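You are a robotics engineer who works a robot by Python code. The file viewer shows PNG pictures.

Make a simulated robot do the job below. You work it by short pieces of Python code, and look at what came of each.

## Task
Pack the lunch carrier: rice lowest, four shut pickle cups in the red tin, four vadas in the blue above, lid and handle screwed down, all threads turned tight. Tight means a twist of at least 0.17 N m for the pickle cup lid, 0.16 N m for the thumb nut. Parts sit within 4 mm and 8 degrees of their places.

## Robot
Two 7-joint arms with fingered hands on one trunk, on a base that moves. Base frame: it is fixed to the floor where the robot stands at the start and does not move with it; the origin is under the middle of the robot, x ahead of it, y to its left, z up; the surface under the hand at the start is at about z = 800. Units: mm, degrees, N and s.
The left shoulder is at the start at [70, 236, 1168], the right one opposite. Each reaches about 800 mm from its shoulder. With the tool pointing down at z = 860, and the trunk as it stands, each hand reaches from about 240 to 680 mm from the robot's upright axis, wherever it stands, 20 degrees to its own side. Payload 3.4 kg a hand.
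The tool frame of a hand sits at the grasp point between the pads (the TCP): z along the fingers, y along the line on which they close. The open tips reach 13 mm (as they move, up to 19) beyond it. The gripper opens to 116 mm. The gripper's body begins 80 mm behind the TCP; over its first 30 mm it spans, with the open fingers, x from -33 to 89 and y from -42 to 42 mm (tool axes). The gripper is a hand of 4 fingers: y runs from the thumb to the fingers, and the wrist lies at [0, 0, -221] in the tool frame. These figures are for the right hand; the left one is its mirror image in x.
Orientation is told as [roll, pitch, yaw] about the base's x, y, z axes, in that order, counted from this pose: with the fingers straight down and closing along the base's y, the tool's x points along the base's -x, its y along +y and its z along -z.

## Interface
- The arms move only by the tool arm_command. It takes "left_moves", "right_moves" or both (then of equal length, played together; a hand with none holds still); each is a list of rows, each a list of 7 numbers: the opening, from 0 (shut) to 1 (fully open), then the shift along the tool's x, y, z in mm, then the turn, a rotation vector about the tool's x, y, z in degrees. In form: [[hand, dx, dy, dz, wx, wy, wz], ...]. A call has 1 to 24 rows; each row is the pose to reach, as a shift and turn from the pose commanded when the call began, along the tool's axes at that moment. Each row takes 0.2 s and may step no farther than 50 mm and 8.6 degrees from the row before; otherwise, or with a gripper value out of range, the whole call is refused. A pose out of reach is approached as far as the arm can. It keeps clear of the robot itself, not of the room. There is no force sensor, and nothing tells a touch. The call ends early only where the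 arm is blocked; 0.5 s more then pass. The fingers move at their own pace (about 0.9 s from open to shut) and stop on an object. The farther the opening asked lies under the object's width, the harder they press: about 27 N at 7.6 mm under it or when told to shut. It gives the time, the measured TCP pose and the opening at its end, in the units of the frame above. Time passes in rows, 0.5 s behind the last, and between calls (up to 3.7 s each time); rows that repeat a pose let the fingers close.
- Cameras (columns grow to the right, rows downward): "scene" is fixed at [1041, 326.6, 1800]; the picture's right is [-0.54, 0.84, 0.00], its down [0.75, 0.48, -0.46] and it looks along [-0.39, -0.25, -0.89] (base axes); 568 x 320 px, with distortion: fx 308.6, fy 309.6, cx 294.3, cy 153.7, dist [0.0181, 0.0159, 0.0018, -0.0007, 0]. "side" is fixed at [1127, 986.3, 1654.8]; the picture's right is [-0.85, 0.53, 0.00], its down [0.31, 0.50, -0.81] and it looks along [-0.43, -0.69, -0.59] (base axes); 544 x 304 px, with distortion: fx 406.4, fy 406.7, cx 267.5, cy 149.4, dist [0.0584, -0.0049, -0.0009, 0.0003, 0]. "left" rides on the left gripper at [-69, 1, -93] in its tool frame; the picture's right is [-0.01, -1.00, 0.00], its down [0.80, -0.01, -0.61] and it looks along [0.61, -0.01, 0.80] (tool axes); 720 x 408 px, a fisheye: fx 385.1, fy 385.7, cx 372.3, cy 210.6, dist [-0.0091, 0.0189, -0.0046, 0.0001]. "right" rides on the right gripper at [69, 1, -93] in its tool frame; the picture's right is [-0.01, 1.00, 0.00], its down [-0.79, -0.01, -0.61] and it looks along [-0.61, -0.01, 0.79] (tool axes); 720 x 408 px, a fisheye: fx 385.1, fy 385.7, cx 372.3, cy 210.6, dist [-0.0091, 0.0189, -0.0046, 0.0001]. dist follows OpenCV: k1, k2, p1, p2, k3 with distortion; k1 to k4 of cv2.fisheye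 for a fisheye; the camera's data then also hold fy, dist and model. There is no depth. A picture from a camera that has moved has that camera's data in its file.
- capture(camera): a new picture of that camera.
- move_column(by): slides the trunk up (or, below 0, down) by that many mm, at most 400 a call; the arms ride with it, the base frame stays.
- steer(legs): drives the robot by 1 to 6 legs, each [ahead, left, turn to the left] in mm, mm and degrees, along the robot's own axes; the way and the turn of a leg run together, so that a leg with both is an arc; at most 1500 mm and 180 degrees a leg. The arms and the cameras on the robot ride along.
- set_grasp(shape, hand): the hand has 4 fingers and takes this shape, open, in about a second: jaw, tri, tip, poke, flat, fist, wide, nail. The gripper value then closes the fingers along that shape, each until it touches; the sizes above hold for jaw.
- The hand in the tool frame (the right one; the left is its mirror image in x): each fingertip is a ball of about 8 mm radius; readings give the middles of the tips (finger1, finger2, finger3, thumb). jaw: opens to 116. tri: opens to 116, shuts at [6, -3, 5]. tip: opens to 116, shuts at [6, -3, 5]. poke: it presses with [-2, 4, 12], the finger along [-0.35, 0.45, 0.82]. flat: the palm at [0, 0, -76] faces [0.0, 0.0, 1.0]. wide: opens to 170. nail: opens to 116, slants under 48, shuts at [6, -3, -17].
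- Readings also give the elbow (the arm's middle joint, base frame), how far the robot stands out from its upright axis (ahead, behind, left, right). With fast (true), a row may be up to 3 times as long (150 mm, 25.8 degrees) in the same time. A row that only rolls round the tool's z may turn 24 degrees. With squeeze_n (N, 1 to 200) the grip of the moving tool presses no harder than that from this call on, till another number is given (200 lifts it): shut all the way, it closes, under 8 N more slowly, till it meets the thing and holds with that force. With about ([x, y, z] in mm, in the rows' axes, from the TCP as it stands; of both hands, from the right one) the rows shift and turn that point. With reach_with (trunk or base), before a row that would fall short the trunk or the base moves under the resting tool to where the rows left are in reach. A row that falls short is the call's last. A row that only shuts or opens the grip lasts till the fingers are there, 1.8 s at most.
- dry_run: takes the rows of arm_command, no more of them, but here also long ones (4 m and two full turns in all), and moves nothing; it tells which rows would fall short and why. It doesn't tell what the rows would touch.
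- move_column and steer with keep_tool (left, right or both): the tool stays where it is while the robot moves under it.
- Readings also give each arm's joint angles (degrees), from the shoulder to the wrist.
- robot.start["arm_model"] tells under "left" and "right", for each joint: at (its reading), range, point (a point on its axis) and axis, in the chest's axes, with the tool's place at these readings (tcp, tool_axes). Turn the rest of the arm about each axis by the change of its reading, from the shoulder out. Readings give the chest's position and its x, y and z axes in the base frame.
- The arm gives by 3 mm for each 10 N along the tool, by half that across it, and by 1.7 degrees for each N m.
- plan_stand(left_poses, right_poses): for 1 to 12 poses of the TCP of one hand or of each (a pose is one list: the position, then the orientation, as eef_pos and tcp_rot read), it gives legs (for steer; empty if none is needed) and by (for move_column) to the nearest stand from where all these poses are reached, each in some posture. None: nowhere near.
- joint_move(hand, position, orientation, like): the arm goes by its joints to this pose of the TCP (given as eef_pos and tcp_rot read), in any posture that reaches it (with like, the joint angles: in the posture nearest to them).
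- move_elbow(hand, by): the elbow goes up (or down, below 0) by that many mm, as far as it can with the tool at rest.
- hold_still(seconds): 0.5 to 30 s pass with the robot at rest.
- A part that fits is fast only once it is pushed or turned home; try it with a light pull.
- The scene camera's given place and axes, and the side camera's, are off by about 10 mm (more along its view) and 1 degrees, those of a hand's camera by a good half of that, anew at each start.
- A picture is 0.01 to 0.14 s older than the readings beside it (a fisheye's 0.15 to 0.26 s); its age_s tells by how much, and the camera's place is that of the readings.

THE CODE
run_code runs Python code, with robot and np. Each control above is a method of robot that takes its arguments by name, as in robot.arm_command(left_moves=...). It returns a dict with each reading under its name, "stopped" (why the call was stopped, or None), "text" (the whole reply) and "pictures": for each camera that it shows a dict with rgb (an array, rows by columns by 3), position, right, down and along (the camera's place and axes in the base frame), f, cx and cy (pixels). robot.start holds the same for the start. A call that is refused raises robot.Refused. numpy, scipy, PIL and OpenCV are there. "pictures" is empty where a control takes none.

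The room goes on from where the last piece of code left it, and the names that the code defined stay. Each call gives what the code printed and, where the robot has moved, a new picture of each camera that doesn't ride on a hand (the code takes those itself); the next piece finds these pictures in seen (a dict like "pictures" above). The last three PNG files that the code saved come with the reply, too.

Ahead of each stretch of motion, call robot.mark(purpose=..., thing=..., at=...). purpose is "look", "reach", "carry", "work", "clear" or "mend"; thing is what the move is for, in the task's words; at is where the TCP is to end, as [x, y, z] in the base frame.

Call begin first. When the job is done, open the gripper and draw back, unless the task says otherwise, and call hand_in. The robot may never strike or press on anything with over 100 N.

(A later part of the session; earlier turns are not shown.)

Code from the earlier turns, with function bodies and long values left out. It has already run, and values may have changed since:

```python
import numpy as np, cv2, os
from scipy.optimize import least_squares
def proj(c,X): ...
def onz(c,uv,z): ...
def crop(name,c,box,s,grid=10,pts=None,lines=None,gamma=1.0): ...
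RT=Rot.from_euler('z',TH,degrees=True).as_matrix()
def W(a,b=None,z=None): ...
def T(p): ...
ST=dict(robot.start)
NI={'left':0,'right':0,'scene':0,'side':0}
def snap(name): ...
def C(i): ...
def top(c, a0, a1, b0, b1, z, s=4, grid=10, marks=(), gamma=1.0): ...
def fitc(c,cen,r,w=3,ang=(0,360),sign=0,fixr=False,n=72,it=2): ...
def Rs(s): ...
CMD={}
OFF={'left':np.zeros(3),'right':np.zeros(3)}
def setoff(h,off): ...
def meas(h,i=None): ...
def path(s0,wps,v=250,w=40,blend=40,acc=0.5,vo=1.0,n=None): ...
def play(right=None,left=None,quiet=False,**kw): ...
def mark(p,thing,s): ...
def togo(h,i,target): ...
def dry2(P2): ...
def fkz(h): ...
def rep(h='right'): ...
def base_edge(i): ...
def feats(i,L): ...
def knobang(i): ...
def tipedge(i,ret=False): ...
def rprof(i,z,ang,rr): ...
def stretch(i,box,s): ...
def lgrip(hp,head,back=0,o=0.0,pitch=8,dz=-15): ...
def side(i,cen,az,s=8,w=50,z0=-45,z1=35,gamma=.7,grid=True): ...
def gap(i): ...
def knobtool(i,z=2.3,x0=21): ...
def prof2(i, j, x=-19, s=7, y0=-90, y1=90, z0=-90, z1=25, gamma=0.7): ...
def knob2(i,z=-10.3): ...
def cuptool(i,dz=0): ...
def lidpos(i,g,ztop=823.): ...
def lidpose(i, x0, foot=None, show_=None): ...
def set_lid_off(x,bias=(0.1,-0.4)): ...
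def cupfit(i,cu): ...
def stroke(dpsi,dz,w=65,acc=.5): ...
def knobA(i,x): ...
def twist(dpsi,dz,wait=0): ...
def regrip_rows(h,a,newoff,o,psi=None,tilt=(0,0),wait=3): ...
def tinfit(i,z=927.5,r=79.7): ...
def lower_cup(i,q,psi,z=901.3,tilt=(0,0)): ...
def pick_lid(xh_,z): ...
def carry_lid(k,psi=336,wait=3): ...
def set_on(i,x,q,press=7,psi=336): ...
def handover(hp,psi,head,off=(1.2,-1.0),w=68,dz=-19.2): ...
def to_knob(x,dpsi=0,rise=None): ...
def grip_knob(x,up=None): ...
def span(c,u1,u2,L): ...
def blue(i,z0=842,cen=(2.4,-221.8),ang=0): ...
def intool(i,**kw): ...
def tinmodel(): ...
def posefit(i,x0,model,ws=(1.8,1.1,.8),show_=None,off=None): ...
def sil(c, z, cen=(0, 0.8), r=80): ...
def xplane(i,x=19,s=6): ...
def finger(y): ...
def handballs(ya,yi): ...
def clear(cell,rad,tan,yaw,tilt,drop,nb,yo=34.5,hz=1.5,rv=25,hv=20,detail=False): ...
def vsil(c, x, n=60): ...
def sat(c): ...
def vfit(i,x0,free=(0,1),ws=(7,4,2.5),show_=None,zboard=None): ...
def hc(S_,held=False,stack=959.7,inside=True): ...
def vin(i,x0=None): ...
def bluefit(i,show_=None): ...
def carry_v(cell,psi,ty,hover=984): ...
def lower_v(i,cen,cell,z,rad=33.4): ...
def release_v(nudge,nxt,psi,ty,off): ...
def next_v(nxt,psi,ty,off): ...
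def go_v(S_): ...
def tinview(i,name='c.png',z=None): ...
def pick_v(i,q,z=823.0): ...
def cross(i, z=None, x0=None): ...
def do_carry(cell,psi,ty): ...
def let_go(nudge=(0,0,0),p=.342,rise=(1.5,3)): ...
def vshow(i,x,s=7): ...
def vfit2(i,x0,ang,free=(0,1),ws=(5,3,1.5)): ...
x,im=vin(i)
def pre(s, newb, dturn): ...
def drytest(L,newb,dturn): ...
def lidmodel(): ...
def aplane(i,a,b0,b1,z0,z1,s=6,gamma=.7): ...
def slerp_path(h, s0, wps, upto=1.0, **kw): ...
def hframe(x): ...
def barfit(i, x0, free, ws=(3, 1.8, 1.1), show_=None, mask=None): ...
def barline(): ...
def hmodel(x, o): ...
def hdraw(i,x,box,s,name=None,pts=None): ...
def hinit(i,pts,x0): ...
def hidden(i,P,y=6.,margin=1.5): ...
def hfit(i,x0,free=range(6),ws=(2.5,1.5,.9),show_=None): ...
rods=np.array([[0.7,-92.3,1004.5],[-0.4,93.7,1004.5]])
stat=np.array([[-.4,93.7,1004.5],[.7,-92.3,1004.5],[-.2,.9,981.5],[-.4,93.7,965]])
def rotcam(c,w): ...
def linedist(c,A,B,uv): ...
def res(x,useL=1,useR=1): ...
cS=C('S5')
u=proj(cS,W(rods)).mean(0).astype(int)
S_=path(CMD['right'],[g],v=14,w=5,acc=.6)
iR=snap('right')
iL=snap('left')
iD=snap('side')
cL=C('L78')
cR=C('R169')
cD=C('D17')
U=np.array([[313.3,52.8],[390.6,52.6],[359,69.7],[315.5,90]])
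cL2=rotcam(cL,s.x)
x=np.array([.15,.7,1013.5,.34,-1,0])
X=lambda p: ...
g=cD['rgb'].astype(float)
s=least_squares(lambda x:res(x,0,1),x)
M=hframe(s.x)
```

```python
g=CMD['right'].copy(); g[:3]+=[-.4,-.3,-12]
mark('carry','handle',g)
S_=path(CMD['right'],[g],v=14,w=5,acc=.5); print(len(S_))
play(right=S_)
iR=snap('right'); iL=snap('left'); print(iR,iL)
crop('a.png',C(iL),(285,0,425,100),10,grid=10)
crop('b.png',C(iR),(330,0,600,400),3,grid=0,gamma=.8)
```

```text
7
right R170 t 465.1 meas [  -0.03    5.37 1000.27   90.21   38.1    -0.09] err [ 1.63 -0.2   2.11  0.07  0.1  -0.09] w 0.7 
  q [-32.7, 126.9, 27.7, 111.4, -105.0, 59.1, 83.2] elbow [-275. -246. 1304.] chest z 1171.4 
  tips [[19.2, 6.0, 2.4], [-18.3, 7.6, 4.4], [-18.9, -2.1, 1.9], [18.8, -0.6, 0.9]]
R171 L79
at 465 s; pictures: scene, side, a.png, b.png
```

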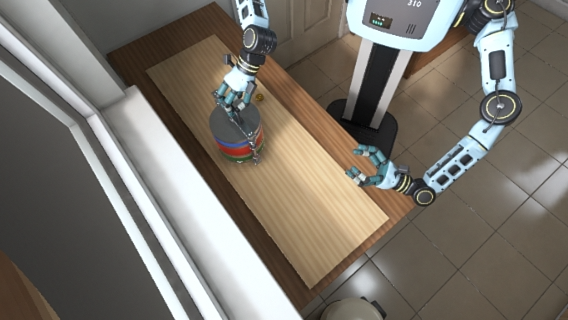

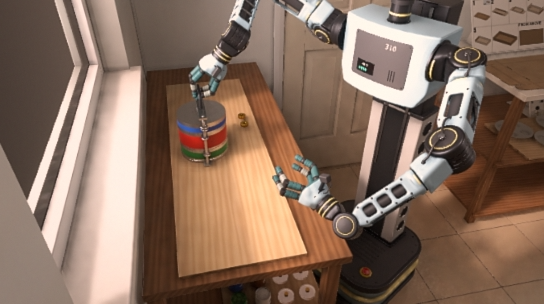

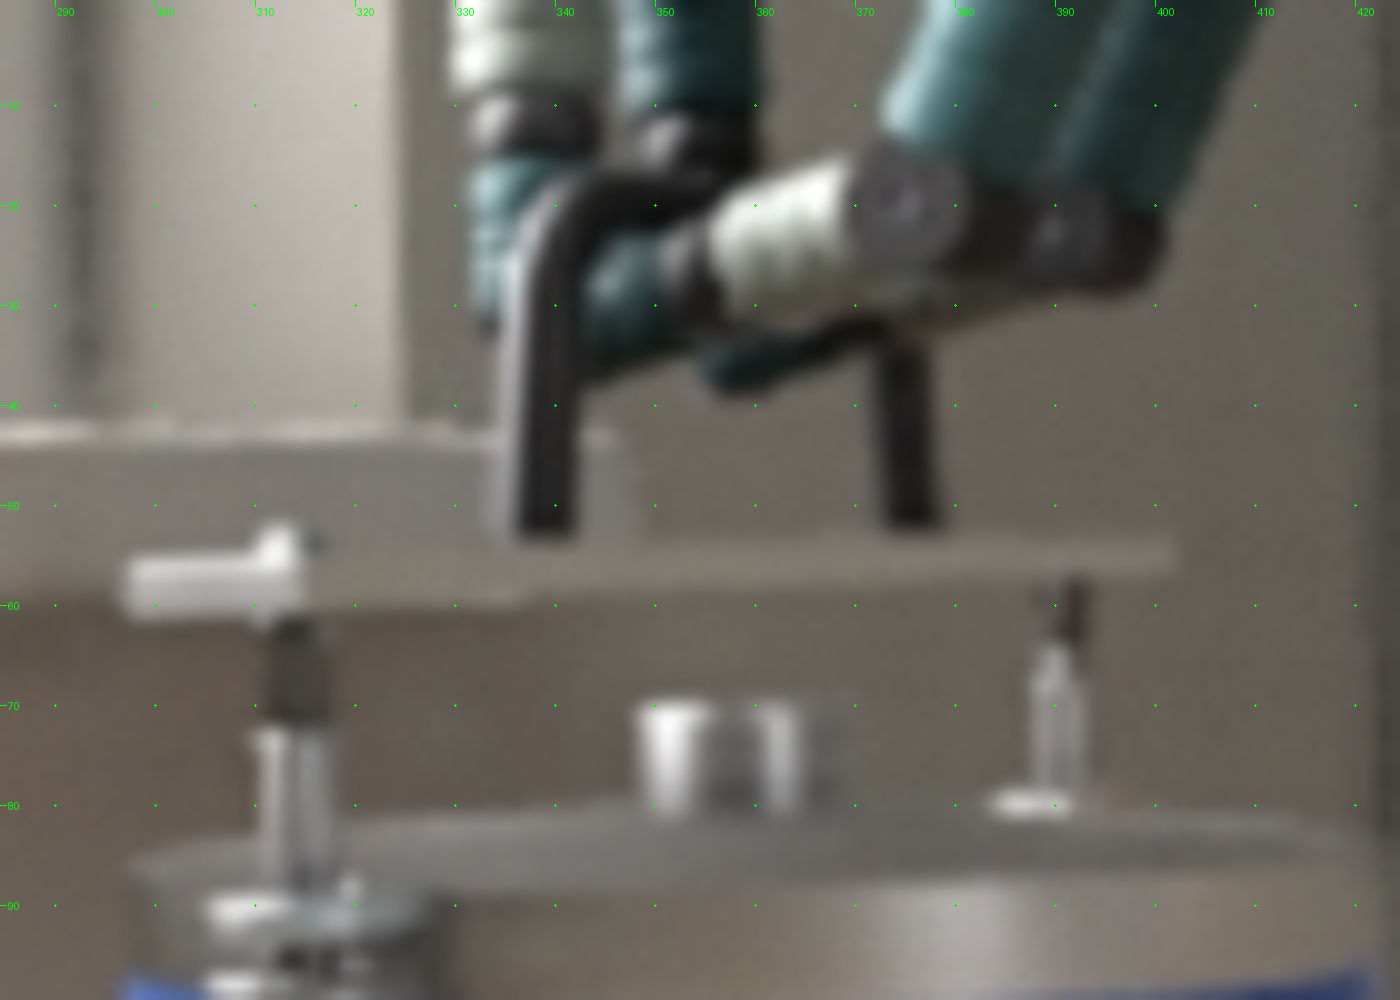

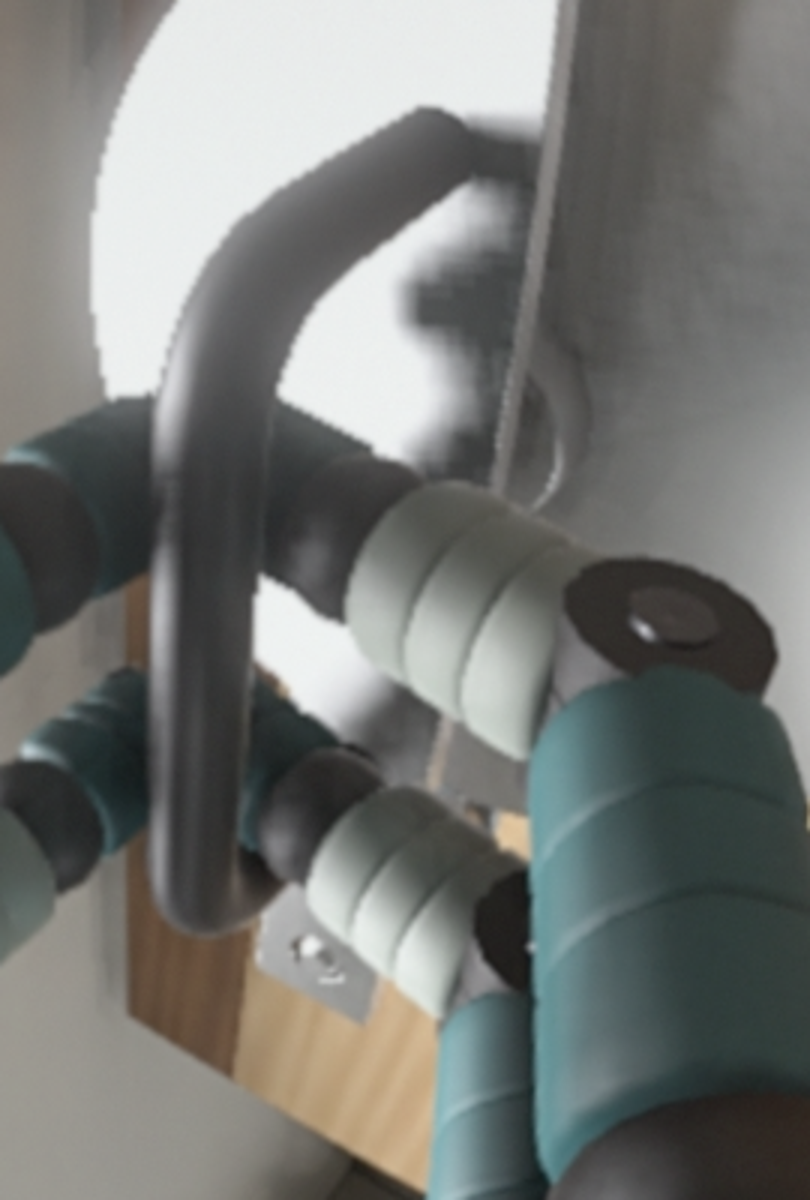

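```python
g=CMD['right'].copy(); g[:3]+=[0,0,-17.5]
mark('carry','handle',g)
S_=path(CMD['right'],[g],v=20,w=5,acc=.5); print(len(S_))
play(right=S_)
iR=snap('right'); iL=snap('left'); print(iR,iL)
crop('a.png',C(iL),(285,0,425,100),10,grid=10)
crop('b.png',C(iR),(330,0,600,400),3,grid=0,gamma=.8)
```

```text
7
right R172 t 467.0 meas [ -0.12   5.94 982.64  90.3   38.09  -0.07] err [ 1.54  0.38  1.98  0.16  0.09 -0.07] w 0.7 
  q [-34.7, 127.1, 26.9, 111.9, -107.6, 57.5, 85.7] elbow [-272. -246. 1299.] chest z 1171.4 
  tips [[19.2, 6.0, 2.4], [-18.3, 7.6, 4.4], [-18.9, -2.1, 1.9], [18.8, -0.6, 0.9]]
R173 L80
at 467 s; pictures: scene, side, a.png, b.png
```

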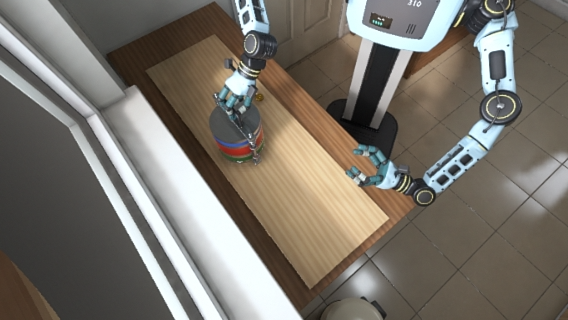

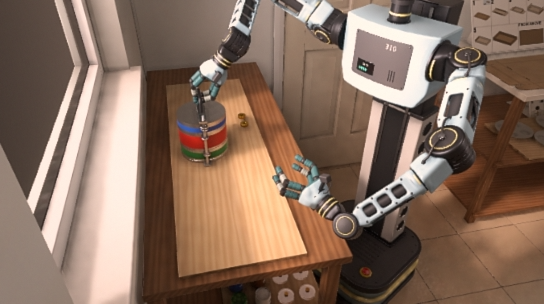

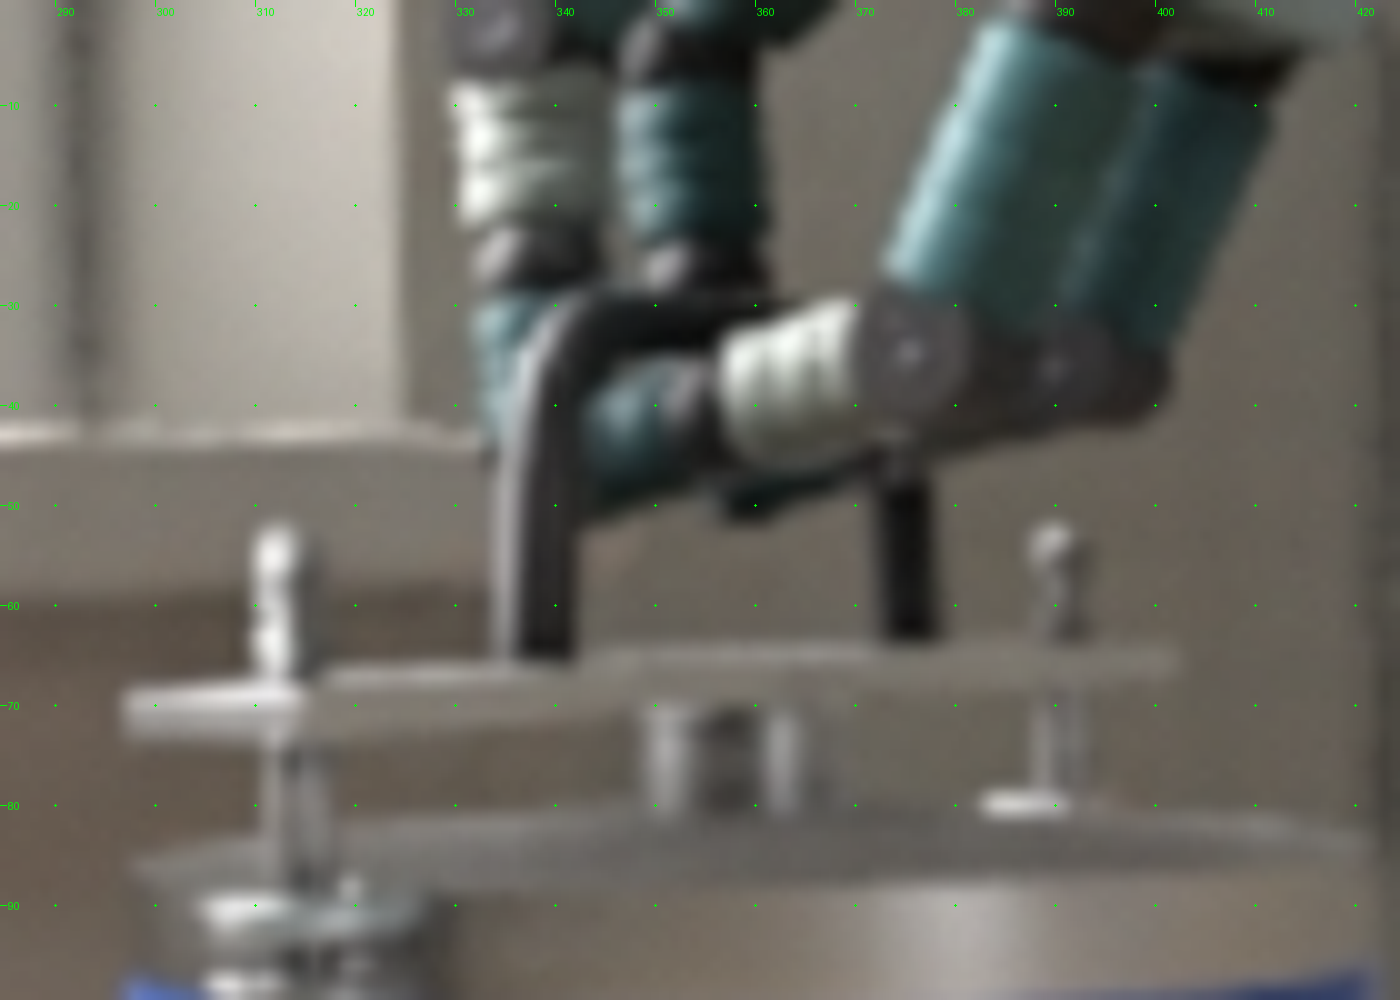

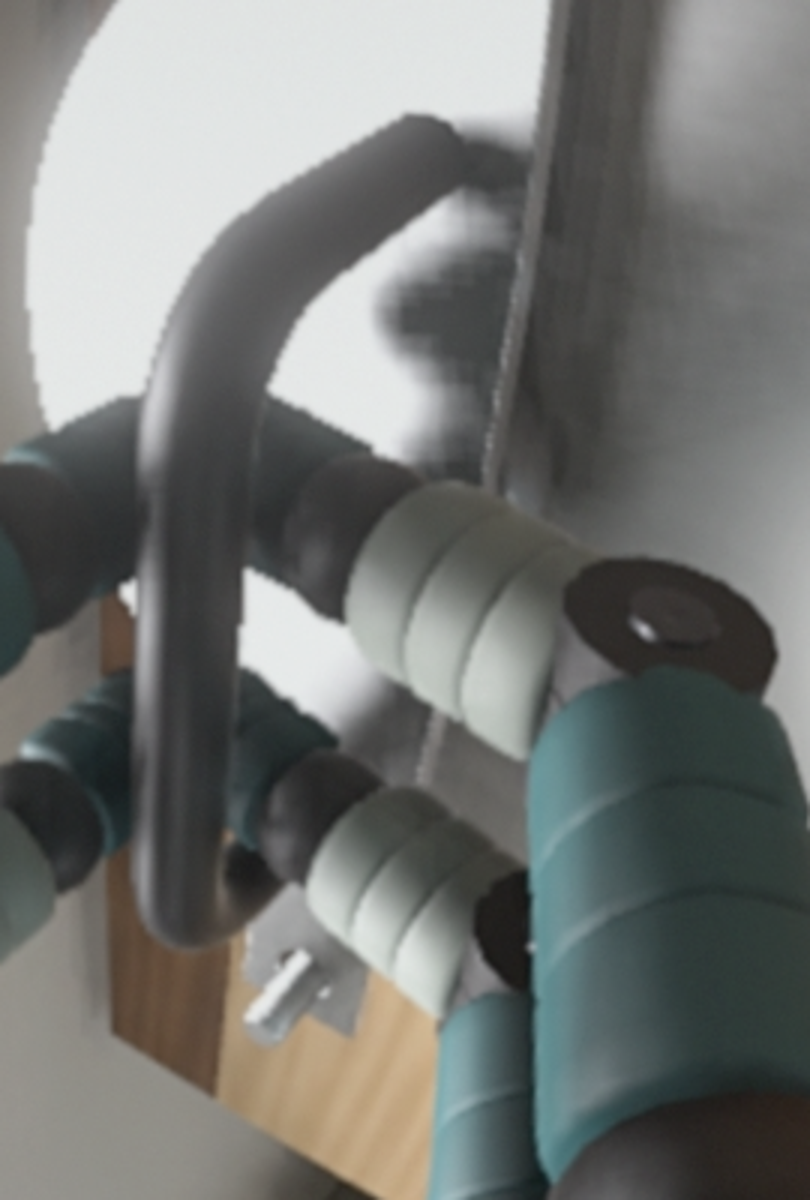

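```python
setoff('right',[0,0,4.7]); s0=CMD['right'].copy(); print(s0)
m,i=meas('right'); R=RT.T@Rs(s0); print('bar in tool',(R.T@(np.array([.2,1,1029.5])-m[:3])+OFF['right']).round(1), 'tool z',R[:,2].round(2))
def hclear(S_,bias=np.zeros(3),ymin=0):
    # clearance of the right hand to the handle (bar, plate)
    S_=np.array(S_); S_=np.vstack([S_[k]+(S_[k+1]-S_[k])*t for k in range(len(S_)-1) for t in(0,.33,.66)]+[S_[-1]]); res={}
    x=np.array([.15,.7,987.2,.34,0,0]); M=hframe(x); P=barline()[0]; P=np.vstack([P,[[0,45.5,0],[0,-45.5,0]]])@M.T+x[:3]
    for s in S_:
        y=max(8+85*s[6],ymin); B=handballs(y,y); B=np.vstack([B,[[0,0,-112,40],[55,0,-112,32],[78,0,-100,20]]])
        Q=(B[:,:3]-OFF['right'])@(RT.T@Rs(s)).T+s[:3]+bias; r=B[:,3]
        L=(Q-x[:3])@M; d=np.maximum(abs(L-[0,0,-2.85])-[12.35,105.3,2.85],0)
        o={'bar':(np.linalg.norm(Q[:,None]-P[None],axis=2).min(1)-r-4.6).min(),'plate':(np.linalg.norm(d,axis=1)-r).min()}
        for k,v in o.items():
            if k not in res or v<res[k][0]: res[k]=(round(float(v),1),s[:4].round().tolist())
    print(res)
s1=s0.copy(); s1[6]=.2
s2=s1.copy(); s2[:3]-=R[:,2]*60
N1=np.array([-162.3,-116.3]); N2=np.array([-162.3,-176.1])
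hov=[N1[0],N1[1],868,180,0,0,.2]
Sa=path(s0,[s1],vo=.35,acc=.2)
Sb=path(s1,[s2,[-150,-95,1010,150,10,0,.2],hov],v=230,w=55,blend=[22,70],acc=.7)
print(len(Sa),len(Sb)); print(Sb.round(1)); hclear(np.vstack([[s1],Sb]),bias=m[:3]-s0[:3]); hc(Sb,stack=965,inside=False); dry2(dict(right=np.vstack([Sa,Sb])))
```

```text
[  11.86    4.85 1015.11   90.14   38.      0.      0.  ]
bar in tool [  4.2   2.7 -13.2] tool z [ 0.62  0.   -0.79]
4 14
[[   8.1    4.8 1020.    90.1   38.     0.     0.2]
 [  -3.3    4.8 1034.5   90.1   38.     0.     0.2]
 [ -24.6    2.  1055.9   91.8   37.2    0.     0.2]
 [ -47.6  -13.3 1052.9  100.9   32.9    0.     0.2]
 [ -67.8  -29.3 1044.5  110.6   28.4    0.     0.2]
 [ -87.9  -45.4 1036.   120.2   23.9    0.     0.2]
 [-107.8  -61.4 1027.   129.9   19.4    0.     0.2]
 [-125.9  -76.3 1013.5  139.6   15.     0.     0.2]
 [-141.3  -89.8  993.3  149.4   10.9    0.     0.2]
 [-152.6 -100.9  962.9  159.3    7.     0.     0.2]
 [-157.6 -108.1  922.7  168.5    3.8    0.     0.2]
 [-160.2 -112.7  892.3  174.9    1.7    0.     0.2]
 [-161.8 -115.4  874.1  178.7    0.4    0.     0.2]
 [-162.3 -116.3  868.   180.     0.     0.     0.2]]
{'bar': (8.8, [12.0, 5.0, 1015.0, 90.0]), 'plate': (3.1, [12.0, 5.0, 1015.0, 90.0])}
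{'rod': (59.5, [8.0, 5.0, 1020.0]), 'wall': (28.1, [8.0, 5.0, 1020.0]), 'eye': (56.3, [-162.0, -116.0, 868.0]), 'board': (46.2, [-162.0, -116.0, 868.0])}
dry every row is in reach
at 467 s; pictures: scene, side
```

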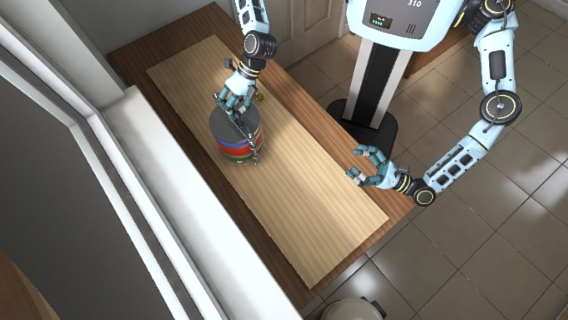

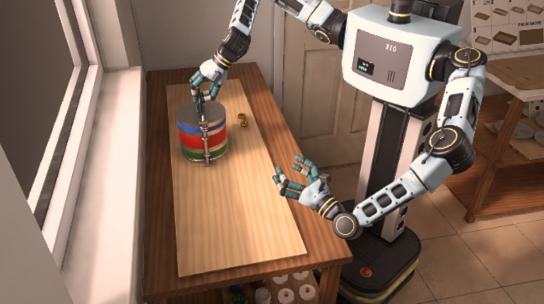

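```python
s1=s0.copy(); s1[6]=.18; s1[2]+=1
s2=s1.copy(); s2[:3]-=R[:,2]*60
Sa=path(s0,[s1],vo=.35,acc=.2)
Sb=path(s1,[s2,[-150,-95,1010,150,10,0,.2],hov],v=220,w=37,blend=[22,70],acc=.7)
print(len(Sa),len(Sb),abs(np.diff(Sb,axis=0)).max(0).round(1))
mark('clear','handle',s2)
play(right=np.vstack([Sa,Sb[:3]]),quiet=True) if False else None
S_=np.vstack([Sa,Sb])
play(right=Sa,quiet=True); print(ST['right_fingertips'])
mark('reach','thumb nut',hov)
play(right=Sb)
iR='R%d'%NI['right']; iL=snap('left'); print(iR,iL)
crop('a.png',C(iL),(285,0,425,100),8,grid=10)
crop('b.png',C(iR),(0,0,720,408),2,grid=0,gamma=.9,pts=proj(C(iR),W(np.array([[*N1,826.2],[*N2,826.2]]))))
```

```text
4 18 [20.6 11.  31.3  6.9  3.1  0.   0. ]
[[18.5, 23.5, 5.2], [-19.4, 22.8, 4.7], [-18.1, -21.7, 5.7], [18.9, -22.6, 5.9]]
right R175 t 473.0 meas [-161.31 -115.53  869.92  180.03    0.2    -0.1 ] err [ 0.99  0.77  1.92  0.03  0.2  -0.1 ] w 32.8 
  q [-24.8, 73.0, 17.8, 123.6, -107.1, 91.8, -33.7] elbow [-357. -354. 1094.] chest z 1168.8 
  tips [[18.7, 23.8, 4.7], [-19.4, 24.0, 5.1], [-19.5, -24.6, 5.4], [19.3, -25.2, 5.9]]
R175 L81
at 473 s; pictures: scene, side, a.png, b.png
```

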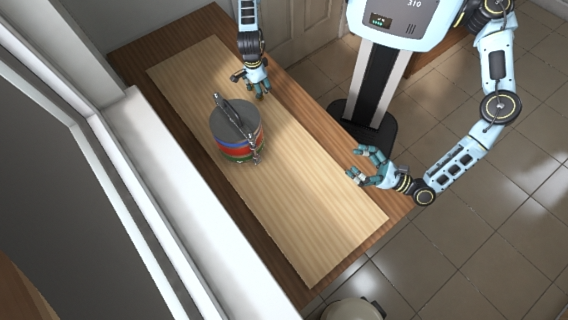

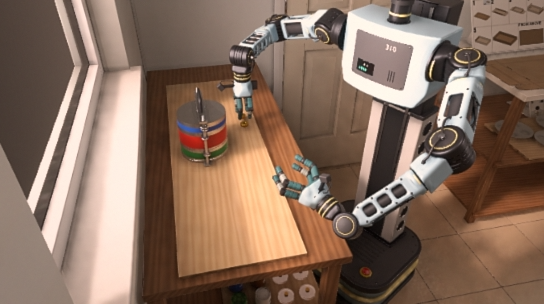

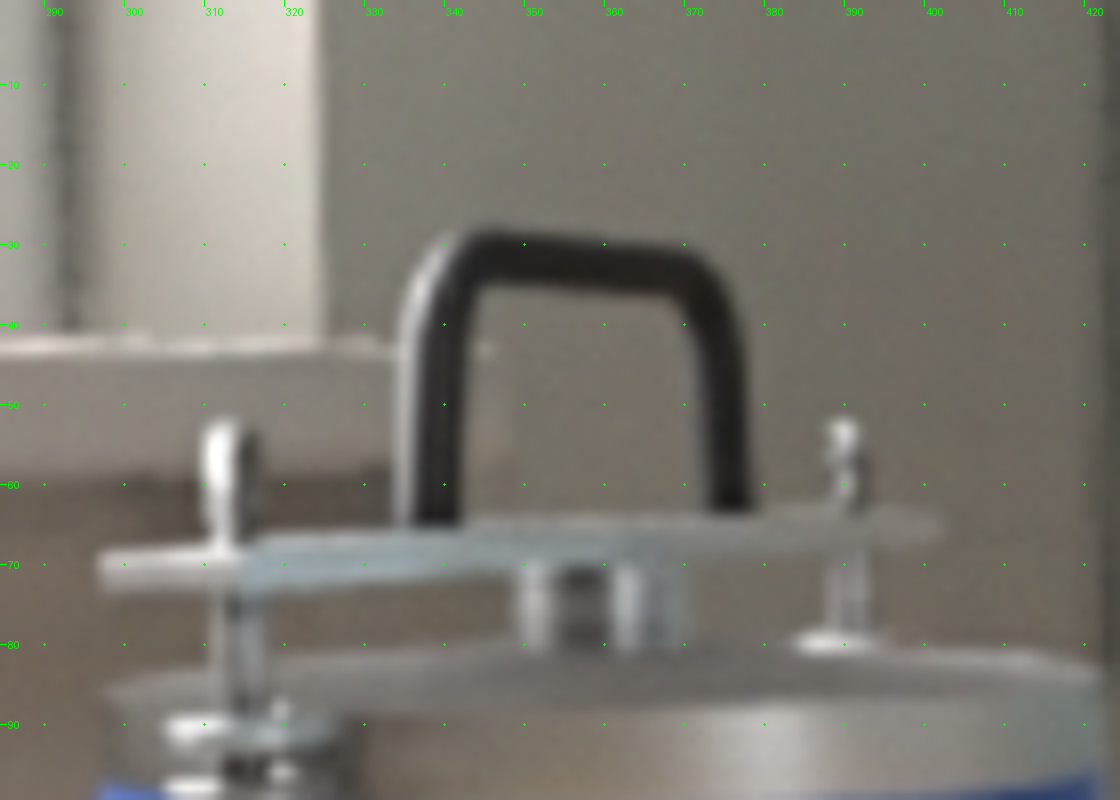

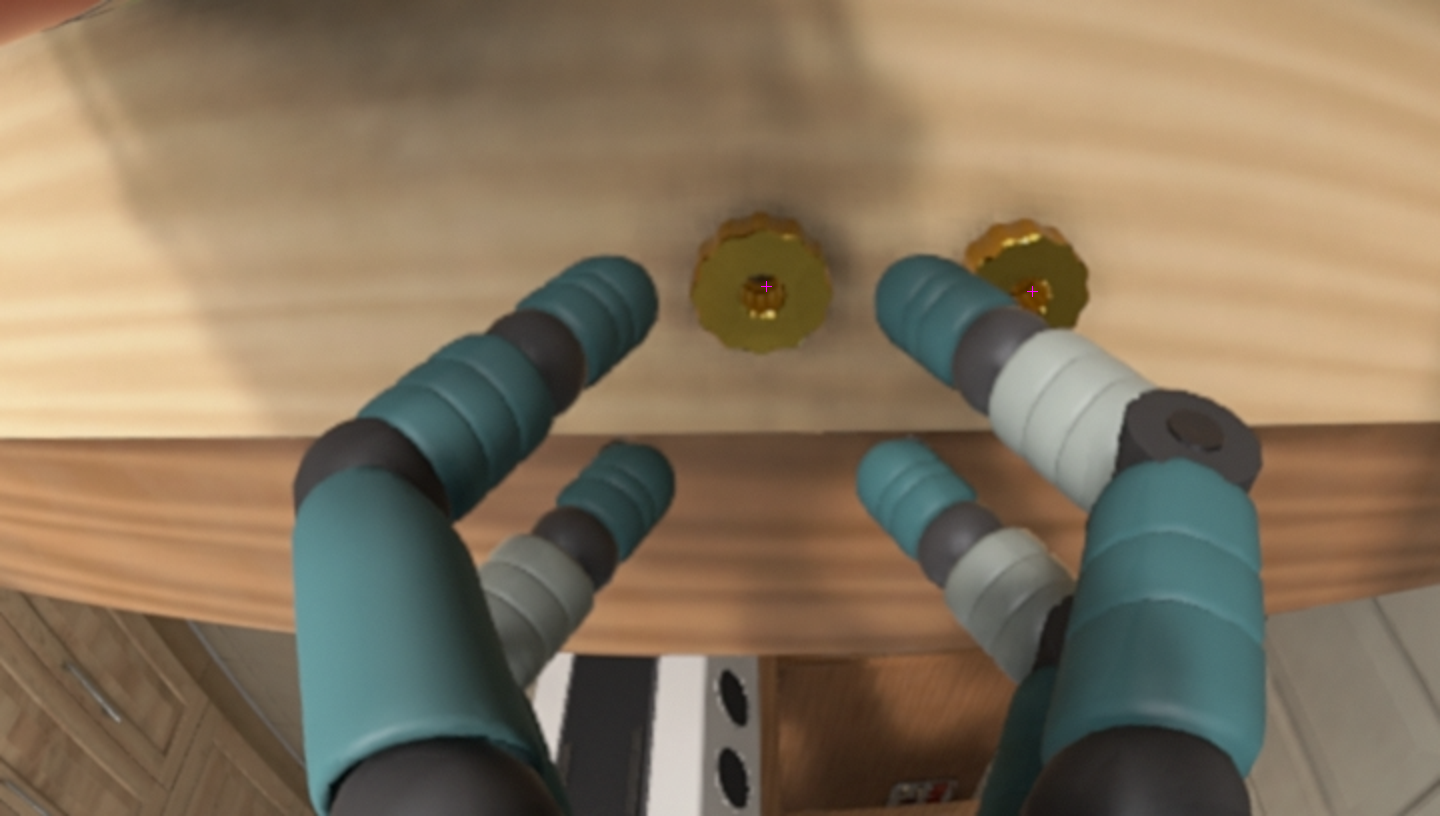

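```python
c=C('R175')
im=top(c,-190,-135,-145,-90,826.2,16,5,[N1],0.7); im.save('a.png')
crop('b.png',c,(335,95,430,190),11,grid=10,gamma=.7)
print(fitc(c,[-163.5,-115.5,826.2],14.5,w=2,ang=(80,280)))
print(fitc(c,[-163.5,-115.5,826.2],14.5,w=1.5,ang=(0,360)))
print(fitc(c,[-163.5,-115.5,826.2],4.8,w=1.5,ang=(0,360)))
```

```text
Traceback (most recent call last):
  File "code238", line 2, in <module>
    im=top(c,-190,-135,-145,-90,826.2,16,5,[N1],0.7); im.save('a.png')
  File "code17", line 36, in top
    for a,b,r in marks:
        ^^^^^
ValueError: not enough values to unpack (expected 3, got 2)
at 473 s; pictures: none, as the robot has not moved
```

```python
print(fitc(c,[-163.5,-115.5,826.2],14.5,w=2,ang=(80,280)))
print(fitc(c,[-163.5,-115.5,826.2],14.5,w=1.5,ang=(0,360)))
print(fitc(c,[-163.5,-115.5,826.2],4.8,w=1.5,ang=(0,360)))
im=top(c,-190,-135,-145,-90,826.2,16,5,[(-163.5,-115.5,15),(-163.5,-115.5,5)],0.7); im.save('a.png')
crop('b.png',c,(335,95,430,190),11,grid=10,gamma=.7)
```

```text
(array([-163.84, -115.11,  826.2 ]), np.float64(15.31), 0.17, 71)
(array([-164.15, -115.18,  826.2 ]), np.float64(15.16), 0.3, 70)
(array([-164.13, -115.5 ,  826.2 ]), np.float64(4.58), 0.25, 71)
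at 473 s; pictures: a.png, b.png
```

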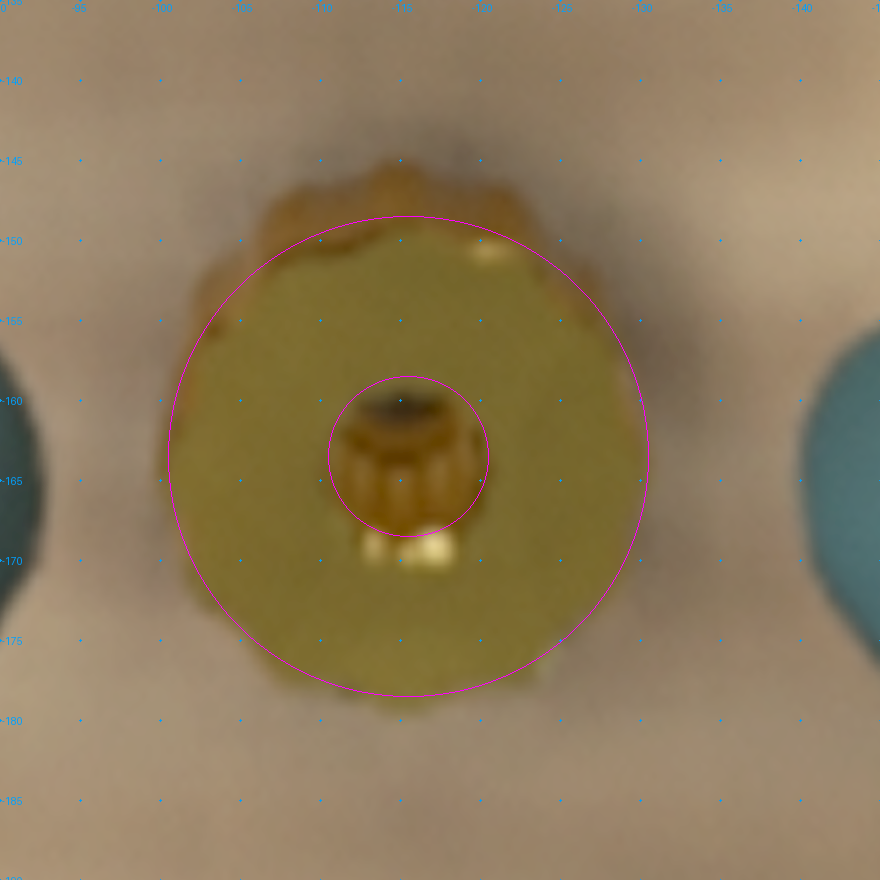

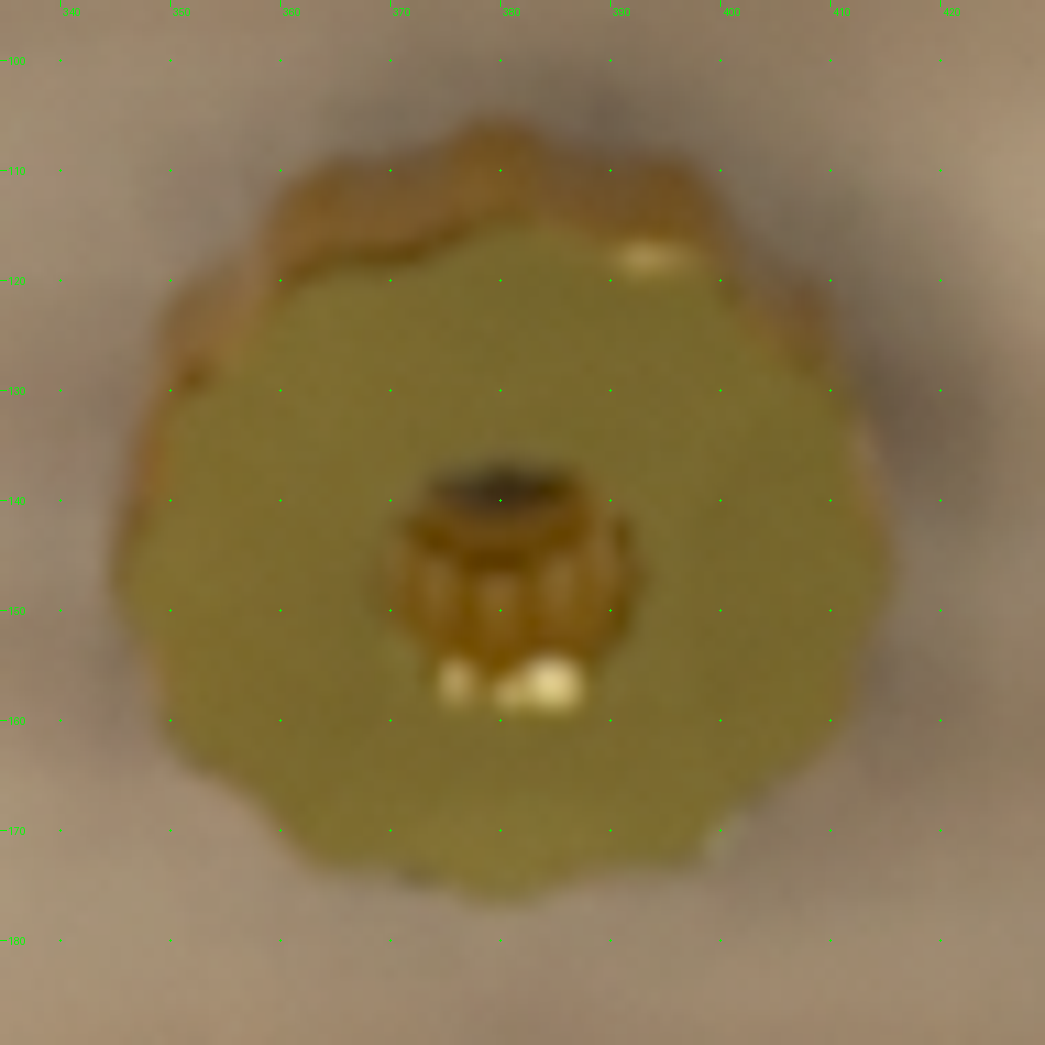

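```python
g=togo('right','R175',[-163.6,-115.4,822.8,180,0,0,.16]); g[3:6]=[180,0,0]; print(g)
mark('reach','thumb nut',g)
S_=path(CMD['right'],[g],v=70,acc=.5); play(right=S_)
iR='R%d'%NI['right']; c=C(iR)
print(fitc(c,[-164,-115.3,826.2],4.8,w=1.5,ang=(0,360)))
crop('a.png',c,(280,100,480,300),5,grid=10,gamma=.7,pts=proj(c,W(np.array([[-164,-115.3,826.2]]))))
```

```text
[-164.59 -116.17  820.88  180.      0.      0.      0.16]
right R176 t 474.6 meas [-163.5  -115.3   822.54  180.11    0.22   -0.03] err [ 1.09  0.87  1.66  0.11  0.22 -0.03] w 29.2 
  q [-24.0, 73.1, 8.6, 120.9, -111.6, 84.3, -33.7] elbow [-357. -353. 1088.] chest z 1168.8 
  tips [[18.8, 20.7, 3.5], [-18.6, 22.0, 3.6], [-18.3, -21.3, 4.3], [18.7, -21.9, 4.1]]
(array([-163.15, -115.09,  826.2 ]), np.float64(5.07), 0.12, 49)
at 475 s; pictures: scene, side, a.png
```

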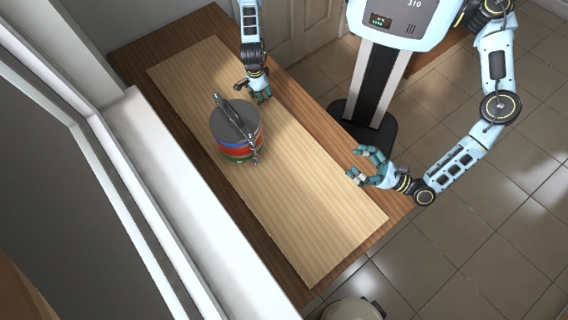

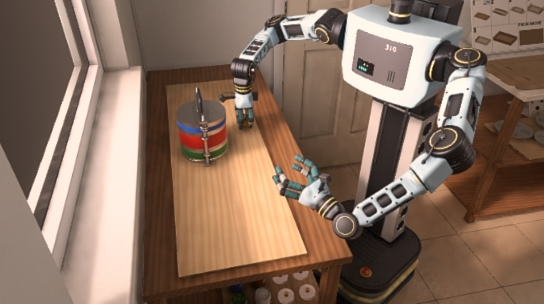

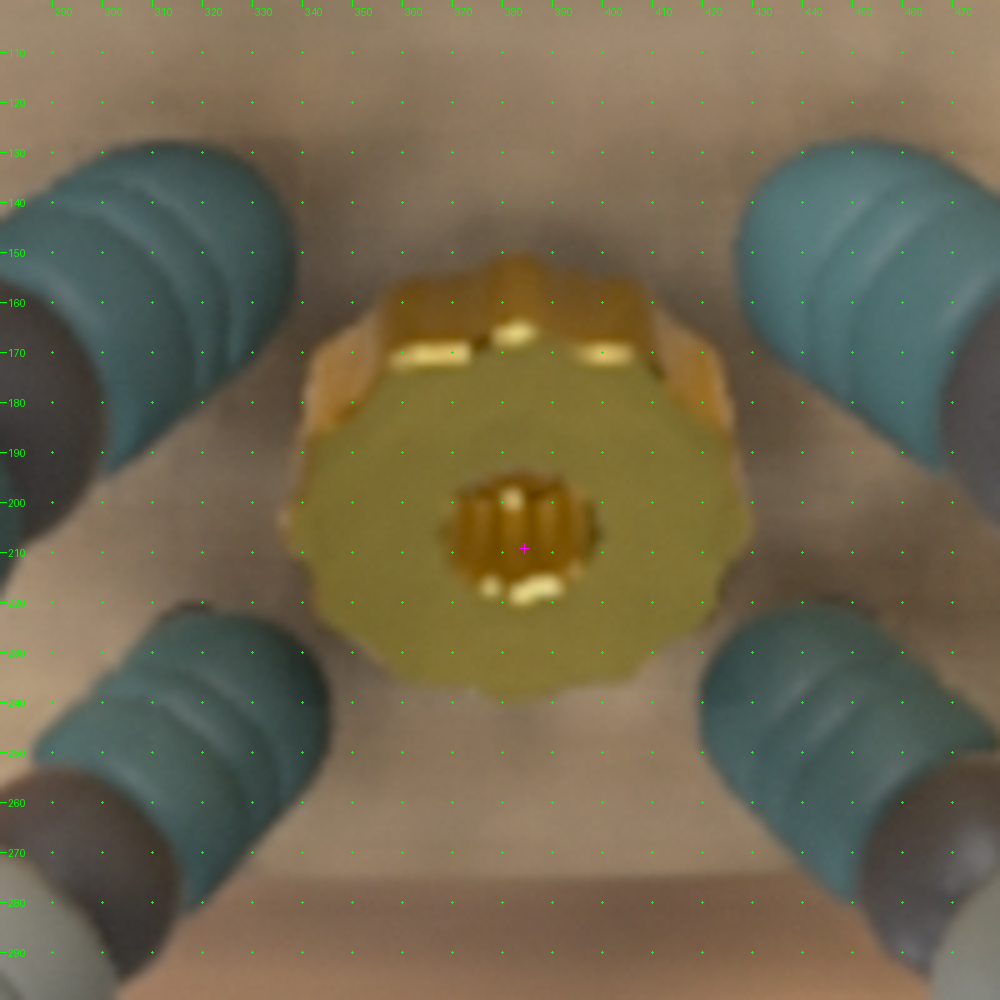

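```python
for z in(822,824,826.2):
    a=T(onz(C('R176'),np.array([[335.3,203],[430.3,204]]),z)); b=T(onz(C('R175'),np.array([[344.8,146.5],[416,146]]),z)); print(z,np.linalg.norm(a[0]-a[1]).round(2),np.linalg.norm(b[0]-b[1]).round(2),a.mean(0).round(1),b.mean(0).round(1))
g=CMD['right'].copy(); g[6]=0
S_=np.array([[*g[:6],p] for p in(.11,.06,.02,0,0)])
play(right=S_,squeeze_n=16)
iR='R%d'%NI['right']; c=C(iR)
crop('a.png',c,(280,100,480,300),5,grid=10,gamma=.7,pts=proj(c,W(np.array([[-163.3,-115.2,826.2]]))))
```

```text
822 31.98 31.57 [-164.8 -115.   822. ] [-166.1 -115.4  822. ]
824 31.37 31.15 [-163.3 -114.9  824. ] [-165.1 -115.3  824. ]
826.2 30.69 30.69 [-161.7 -114.8  826.2] [-163.9 -115.3  826.2]
right R177 t 477.1 meas [-163.61 -115.21  822.72  180.12    0.24   -0.02] err [ 0.99  0.97  1.85  0.12  0.24 -0.02] w 0.4 
  q [-24.1, 73.0, 8.7, 120.9, -111.6, 84.3, -33.7] elbow [-357. -353. 1088.] chest z 1168.8 
  tips [[18.7, 0.1, 1.6], [-19.0, 2.0, 3.1], [-18.4, -2.4, 2.7], [20.6, -6.1, 3.9]]
at 477 s; pictures: scene, side, a.png
```

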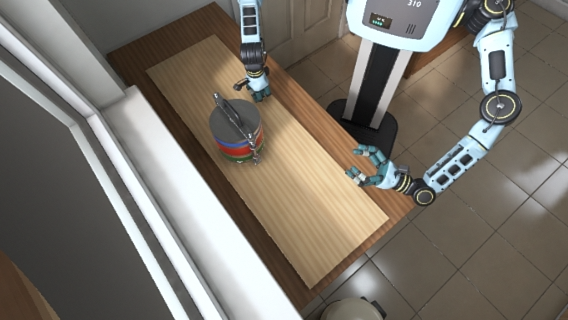

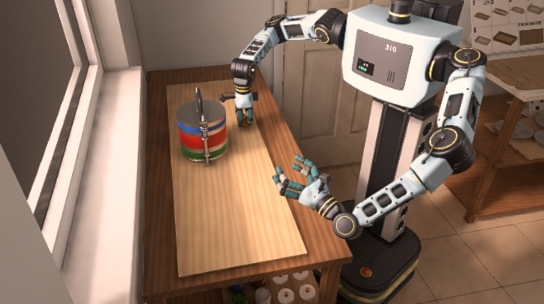

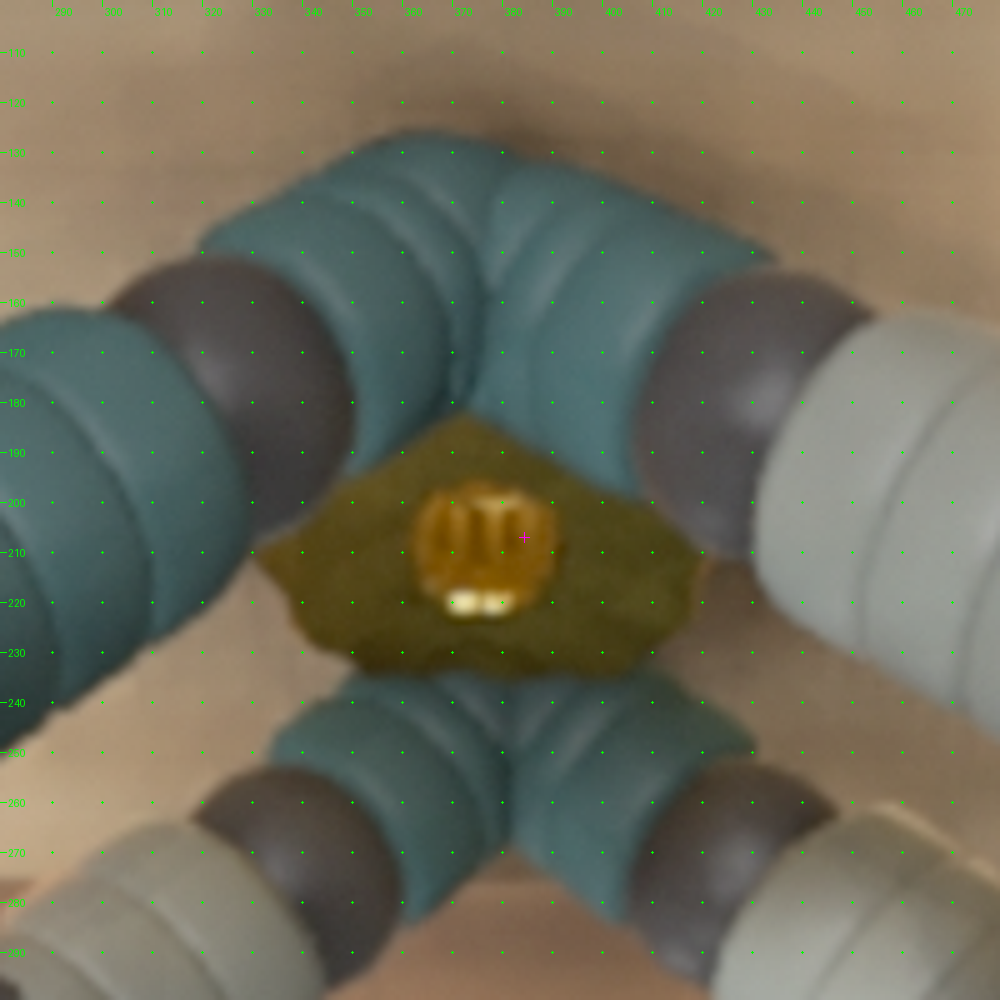

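```python
g=CMD['right'].copy(); mark('mend','thumb nut',g)
S_=np.array([[*g[:6],p] for p in(.05,.09,.09,.06,.035,.012,.012)])
play(right=S_,squeeze_n=200)
iR='R%d'%NI['right']; c=C(iR)
crop('a.png',c,(280,100,480,300),5,grid=10,gamma=.7,pts=proj(c,W(np.array([[-163.6,-115.2,826.2]]))))
```

```text
right R178 t 479.9 meas [-163.3  -116.53  822.63  180.11    0.2    -0.02] err [ 1.29 -0.36  1.76  0.11  0.2  -0.02] w 0.1 
  q [-24.1, 73.0, 8.8, 121.0, -111.6, 84.4, -33.7] elbow [-357. -353. 1088.] chest z 1168.9 
  tips [[19.1, 2.2, 3.5], [-18.7, 2.9, 3.3], [-18.8, -4.9, 3.7], [20.3, -4.9, 3.8]]
at 480 s; pictures: scene, side, a.png
```

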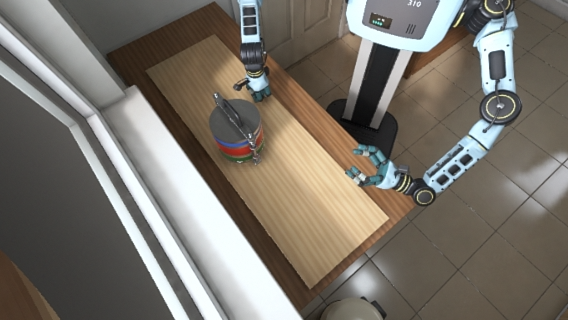

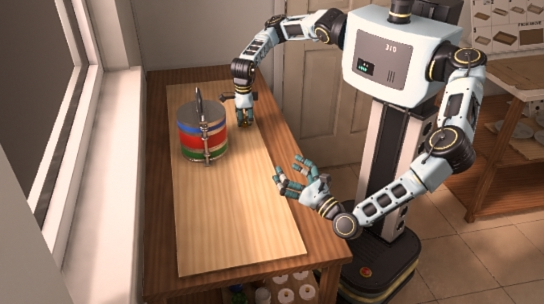

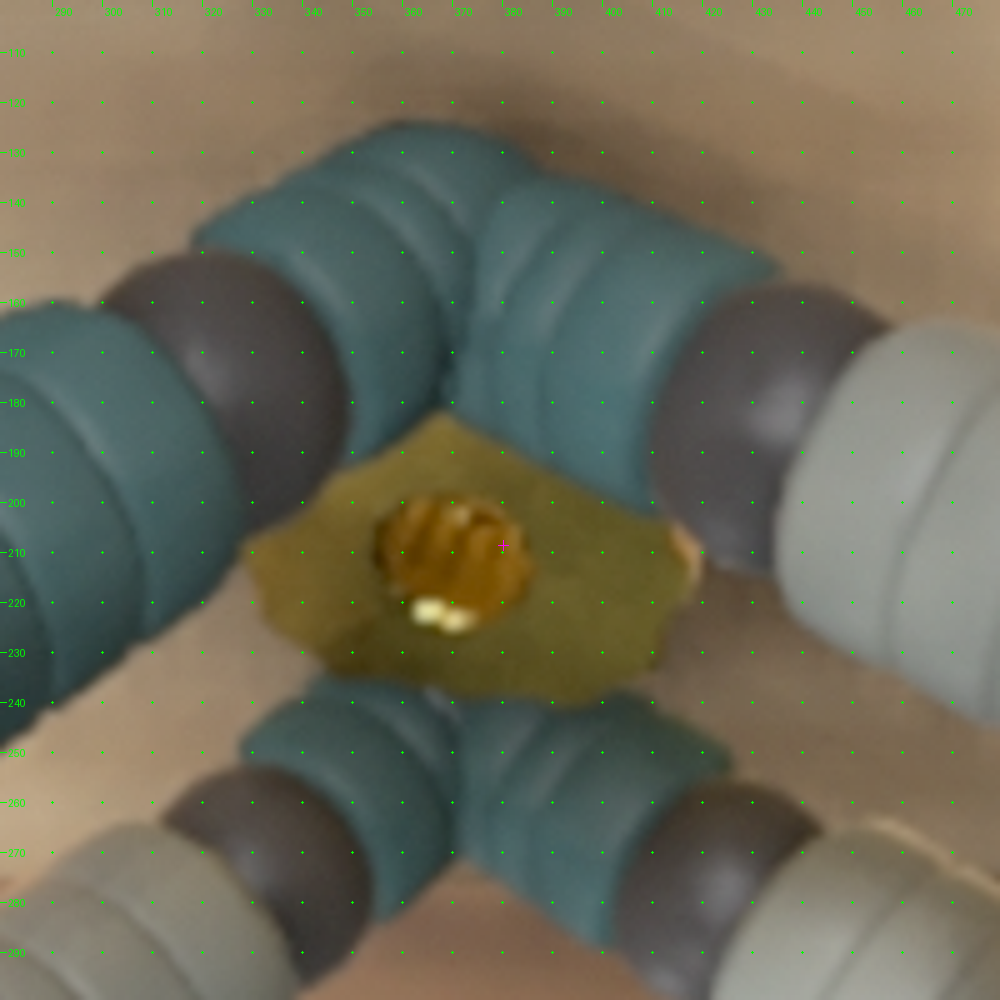

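```python
g=CMD['right'].copy(); mark('mend','thumb nut',g)
S_=np.array([[*g[:6],p] for p in(.04,.07,.10,.13)])
play(right=S_,quiet=True); print(ST['right_fingertips'],ST['right_width'])
i0=snap('right'); crop('a.png',C(i0),(280,100,480,300),4,grid=10,gamma=.7,pts=proj(C(i0),W(np.array([[-163.6,-115.2,826.2]]))))
play(right=np.array([[*g[:6],0]]),squeeze_n=6)
iR='R%d'%NI['right']; c=C(iR)
crop('b.png',c,(280,100,480,300),5,grid=10,gamma=.7,pts=proj(c,W(np.array([[-163.6,-115.2,826.2]]))))
```

```text
[[18.8, 18.4, 4.2], [-19.1, 18.8, 4.6], [-19.4, -19.1, 4.6], [19.7, -18.7, 4.6]] 21.7
right R180 t 482.9 meas [-163.36 -115.29  821.62  180.1     0.29   -0.09] err [ 1.23  0.88  0.74  0.1   0.29 -0.09] w 0.0 
  q [-23.9, 73.1, 8.5, 120.9, -111.7, 84.3, -33.7] elbow [-357. -353. 1088.] chest z 1168.8 
  tips [[18.7, 2.6, 3.2], [-18.7, 1.9, 2.2], [-18.3, -1.4, 3.1], [19.2, -2.6, 3.8]]
at 483 s; pictures: scene, side, a.png, b.png
```

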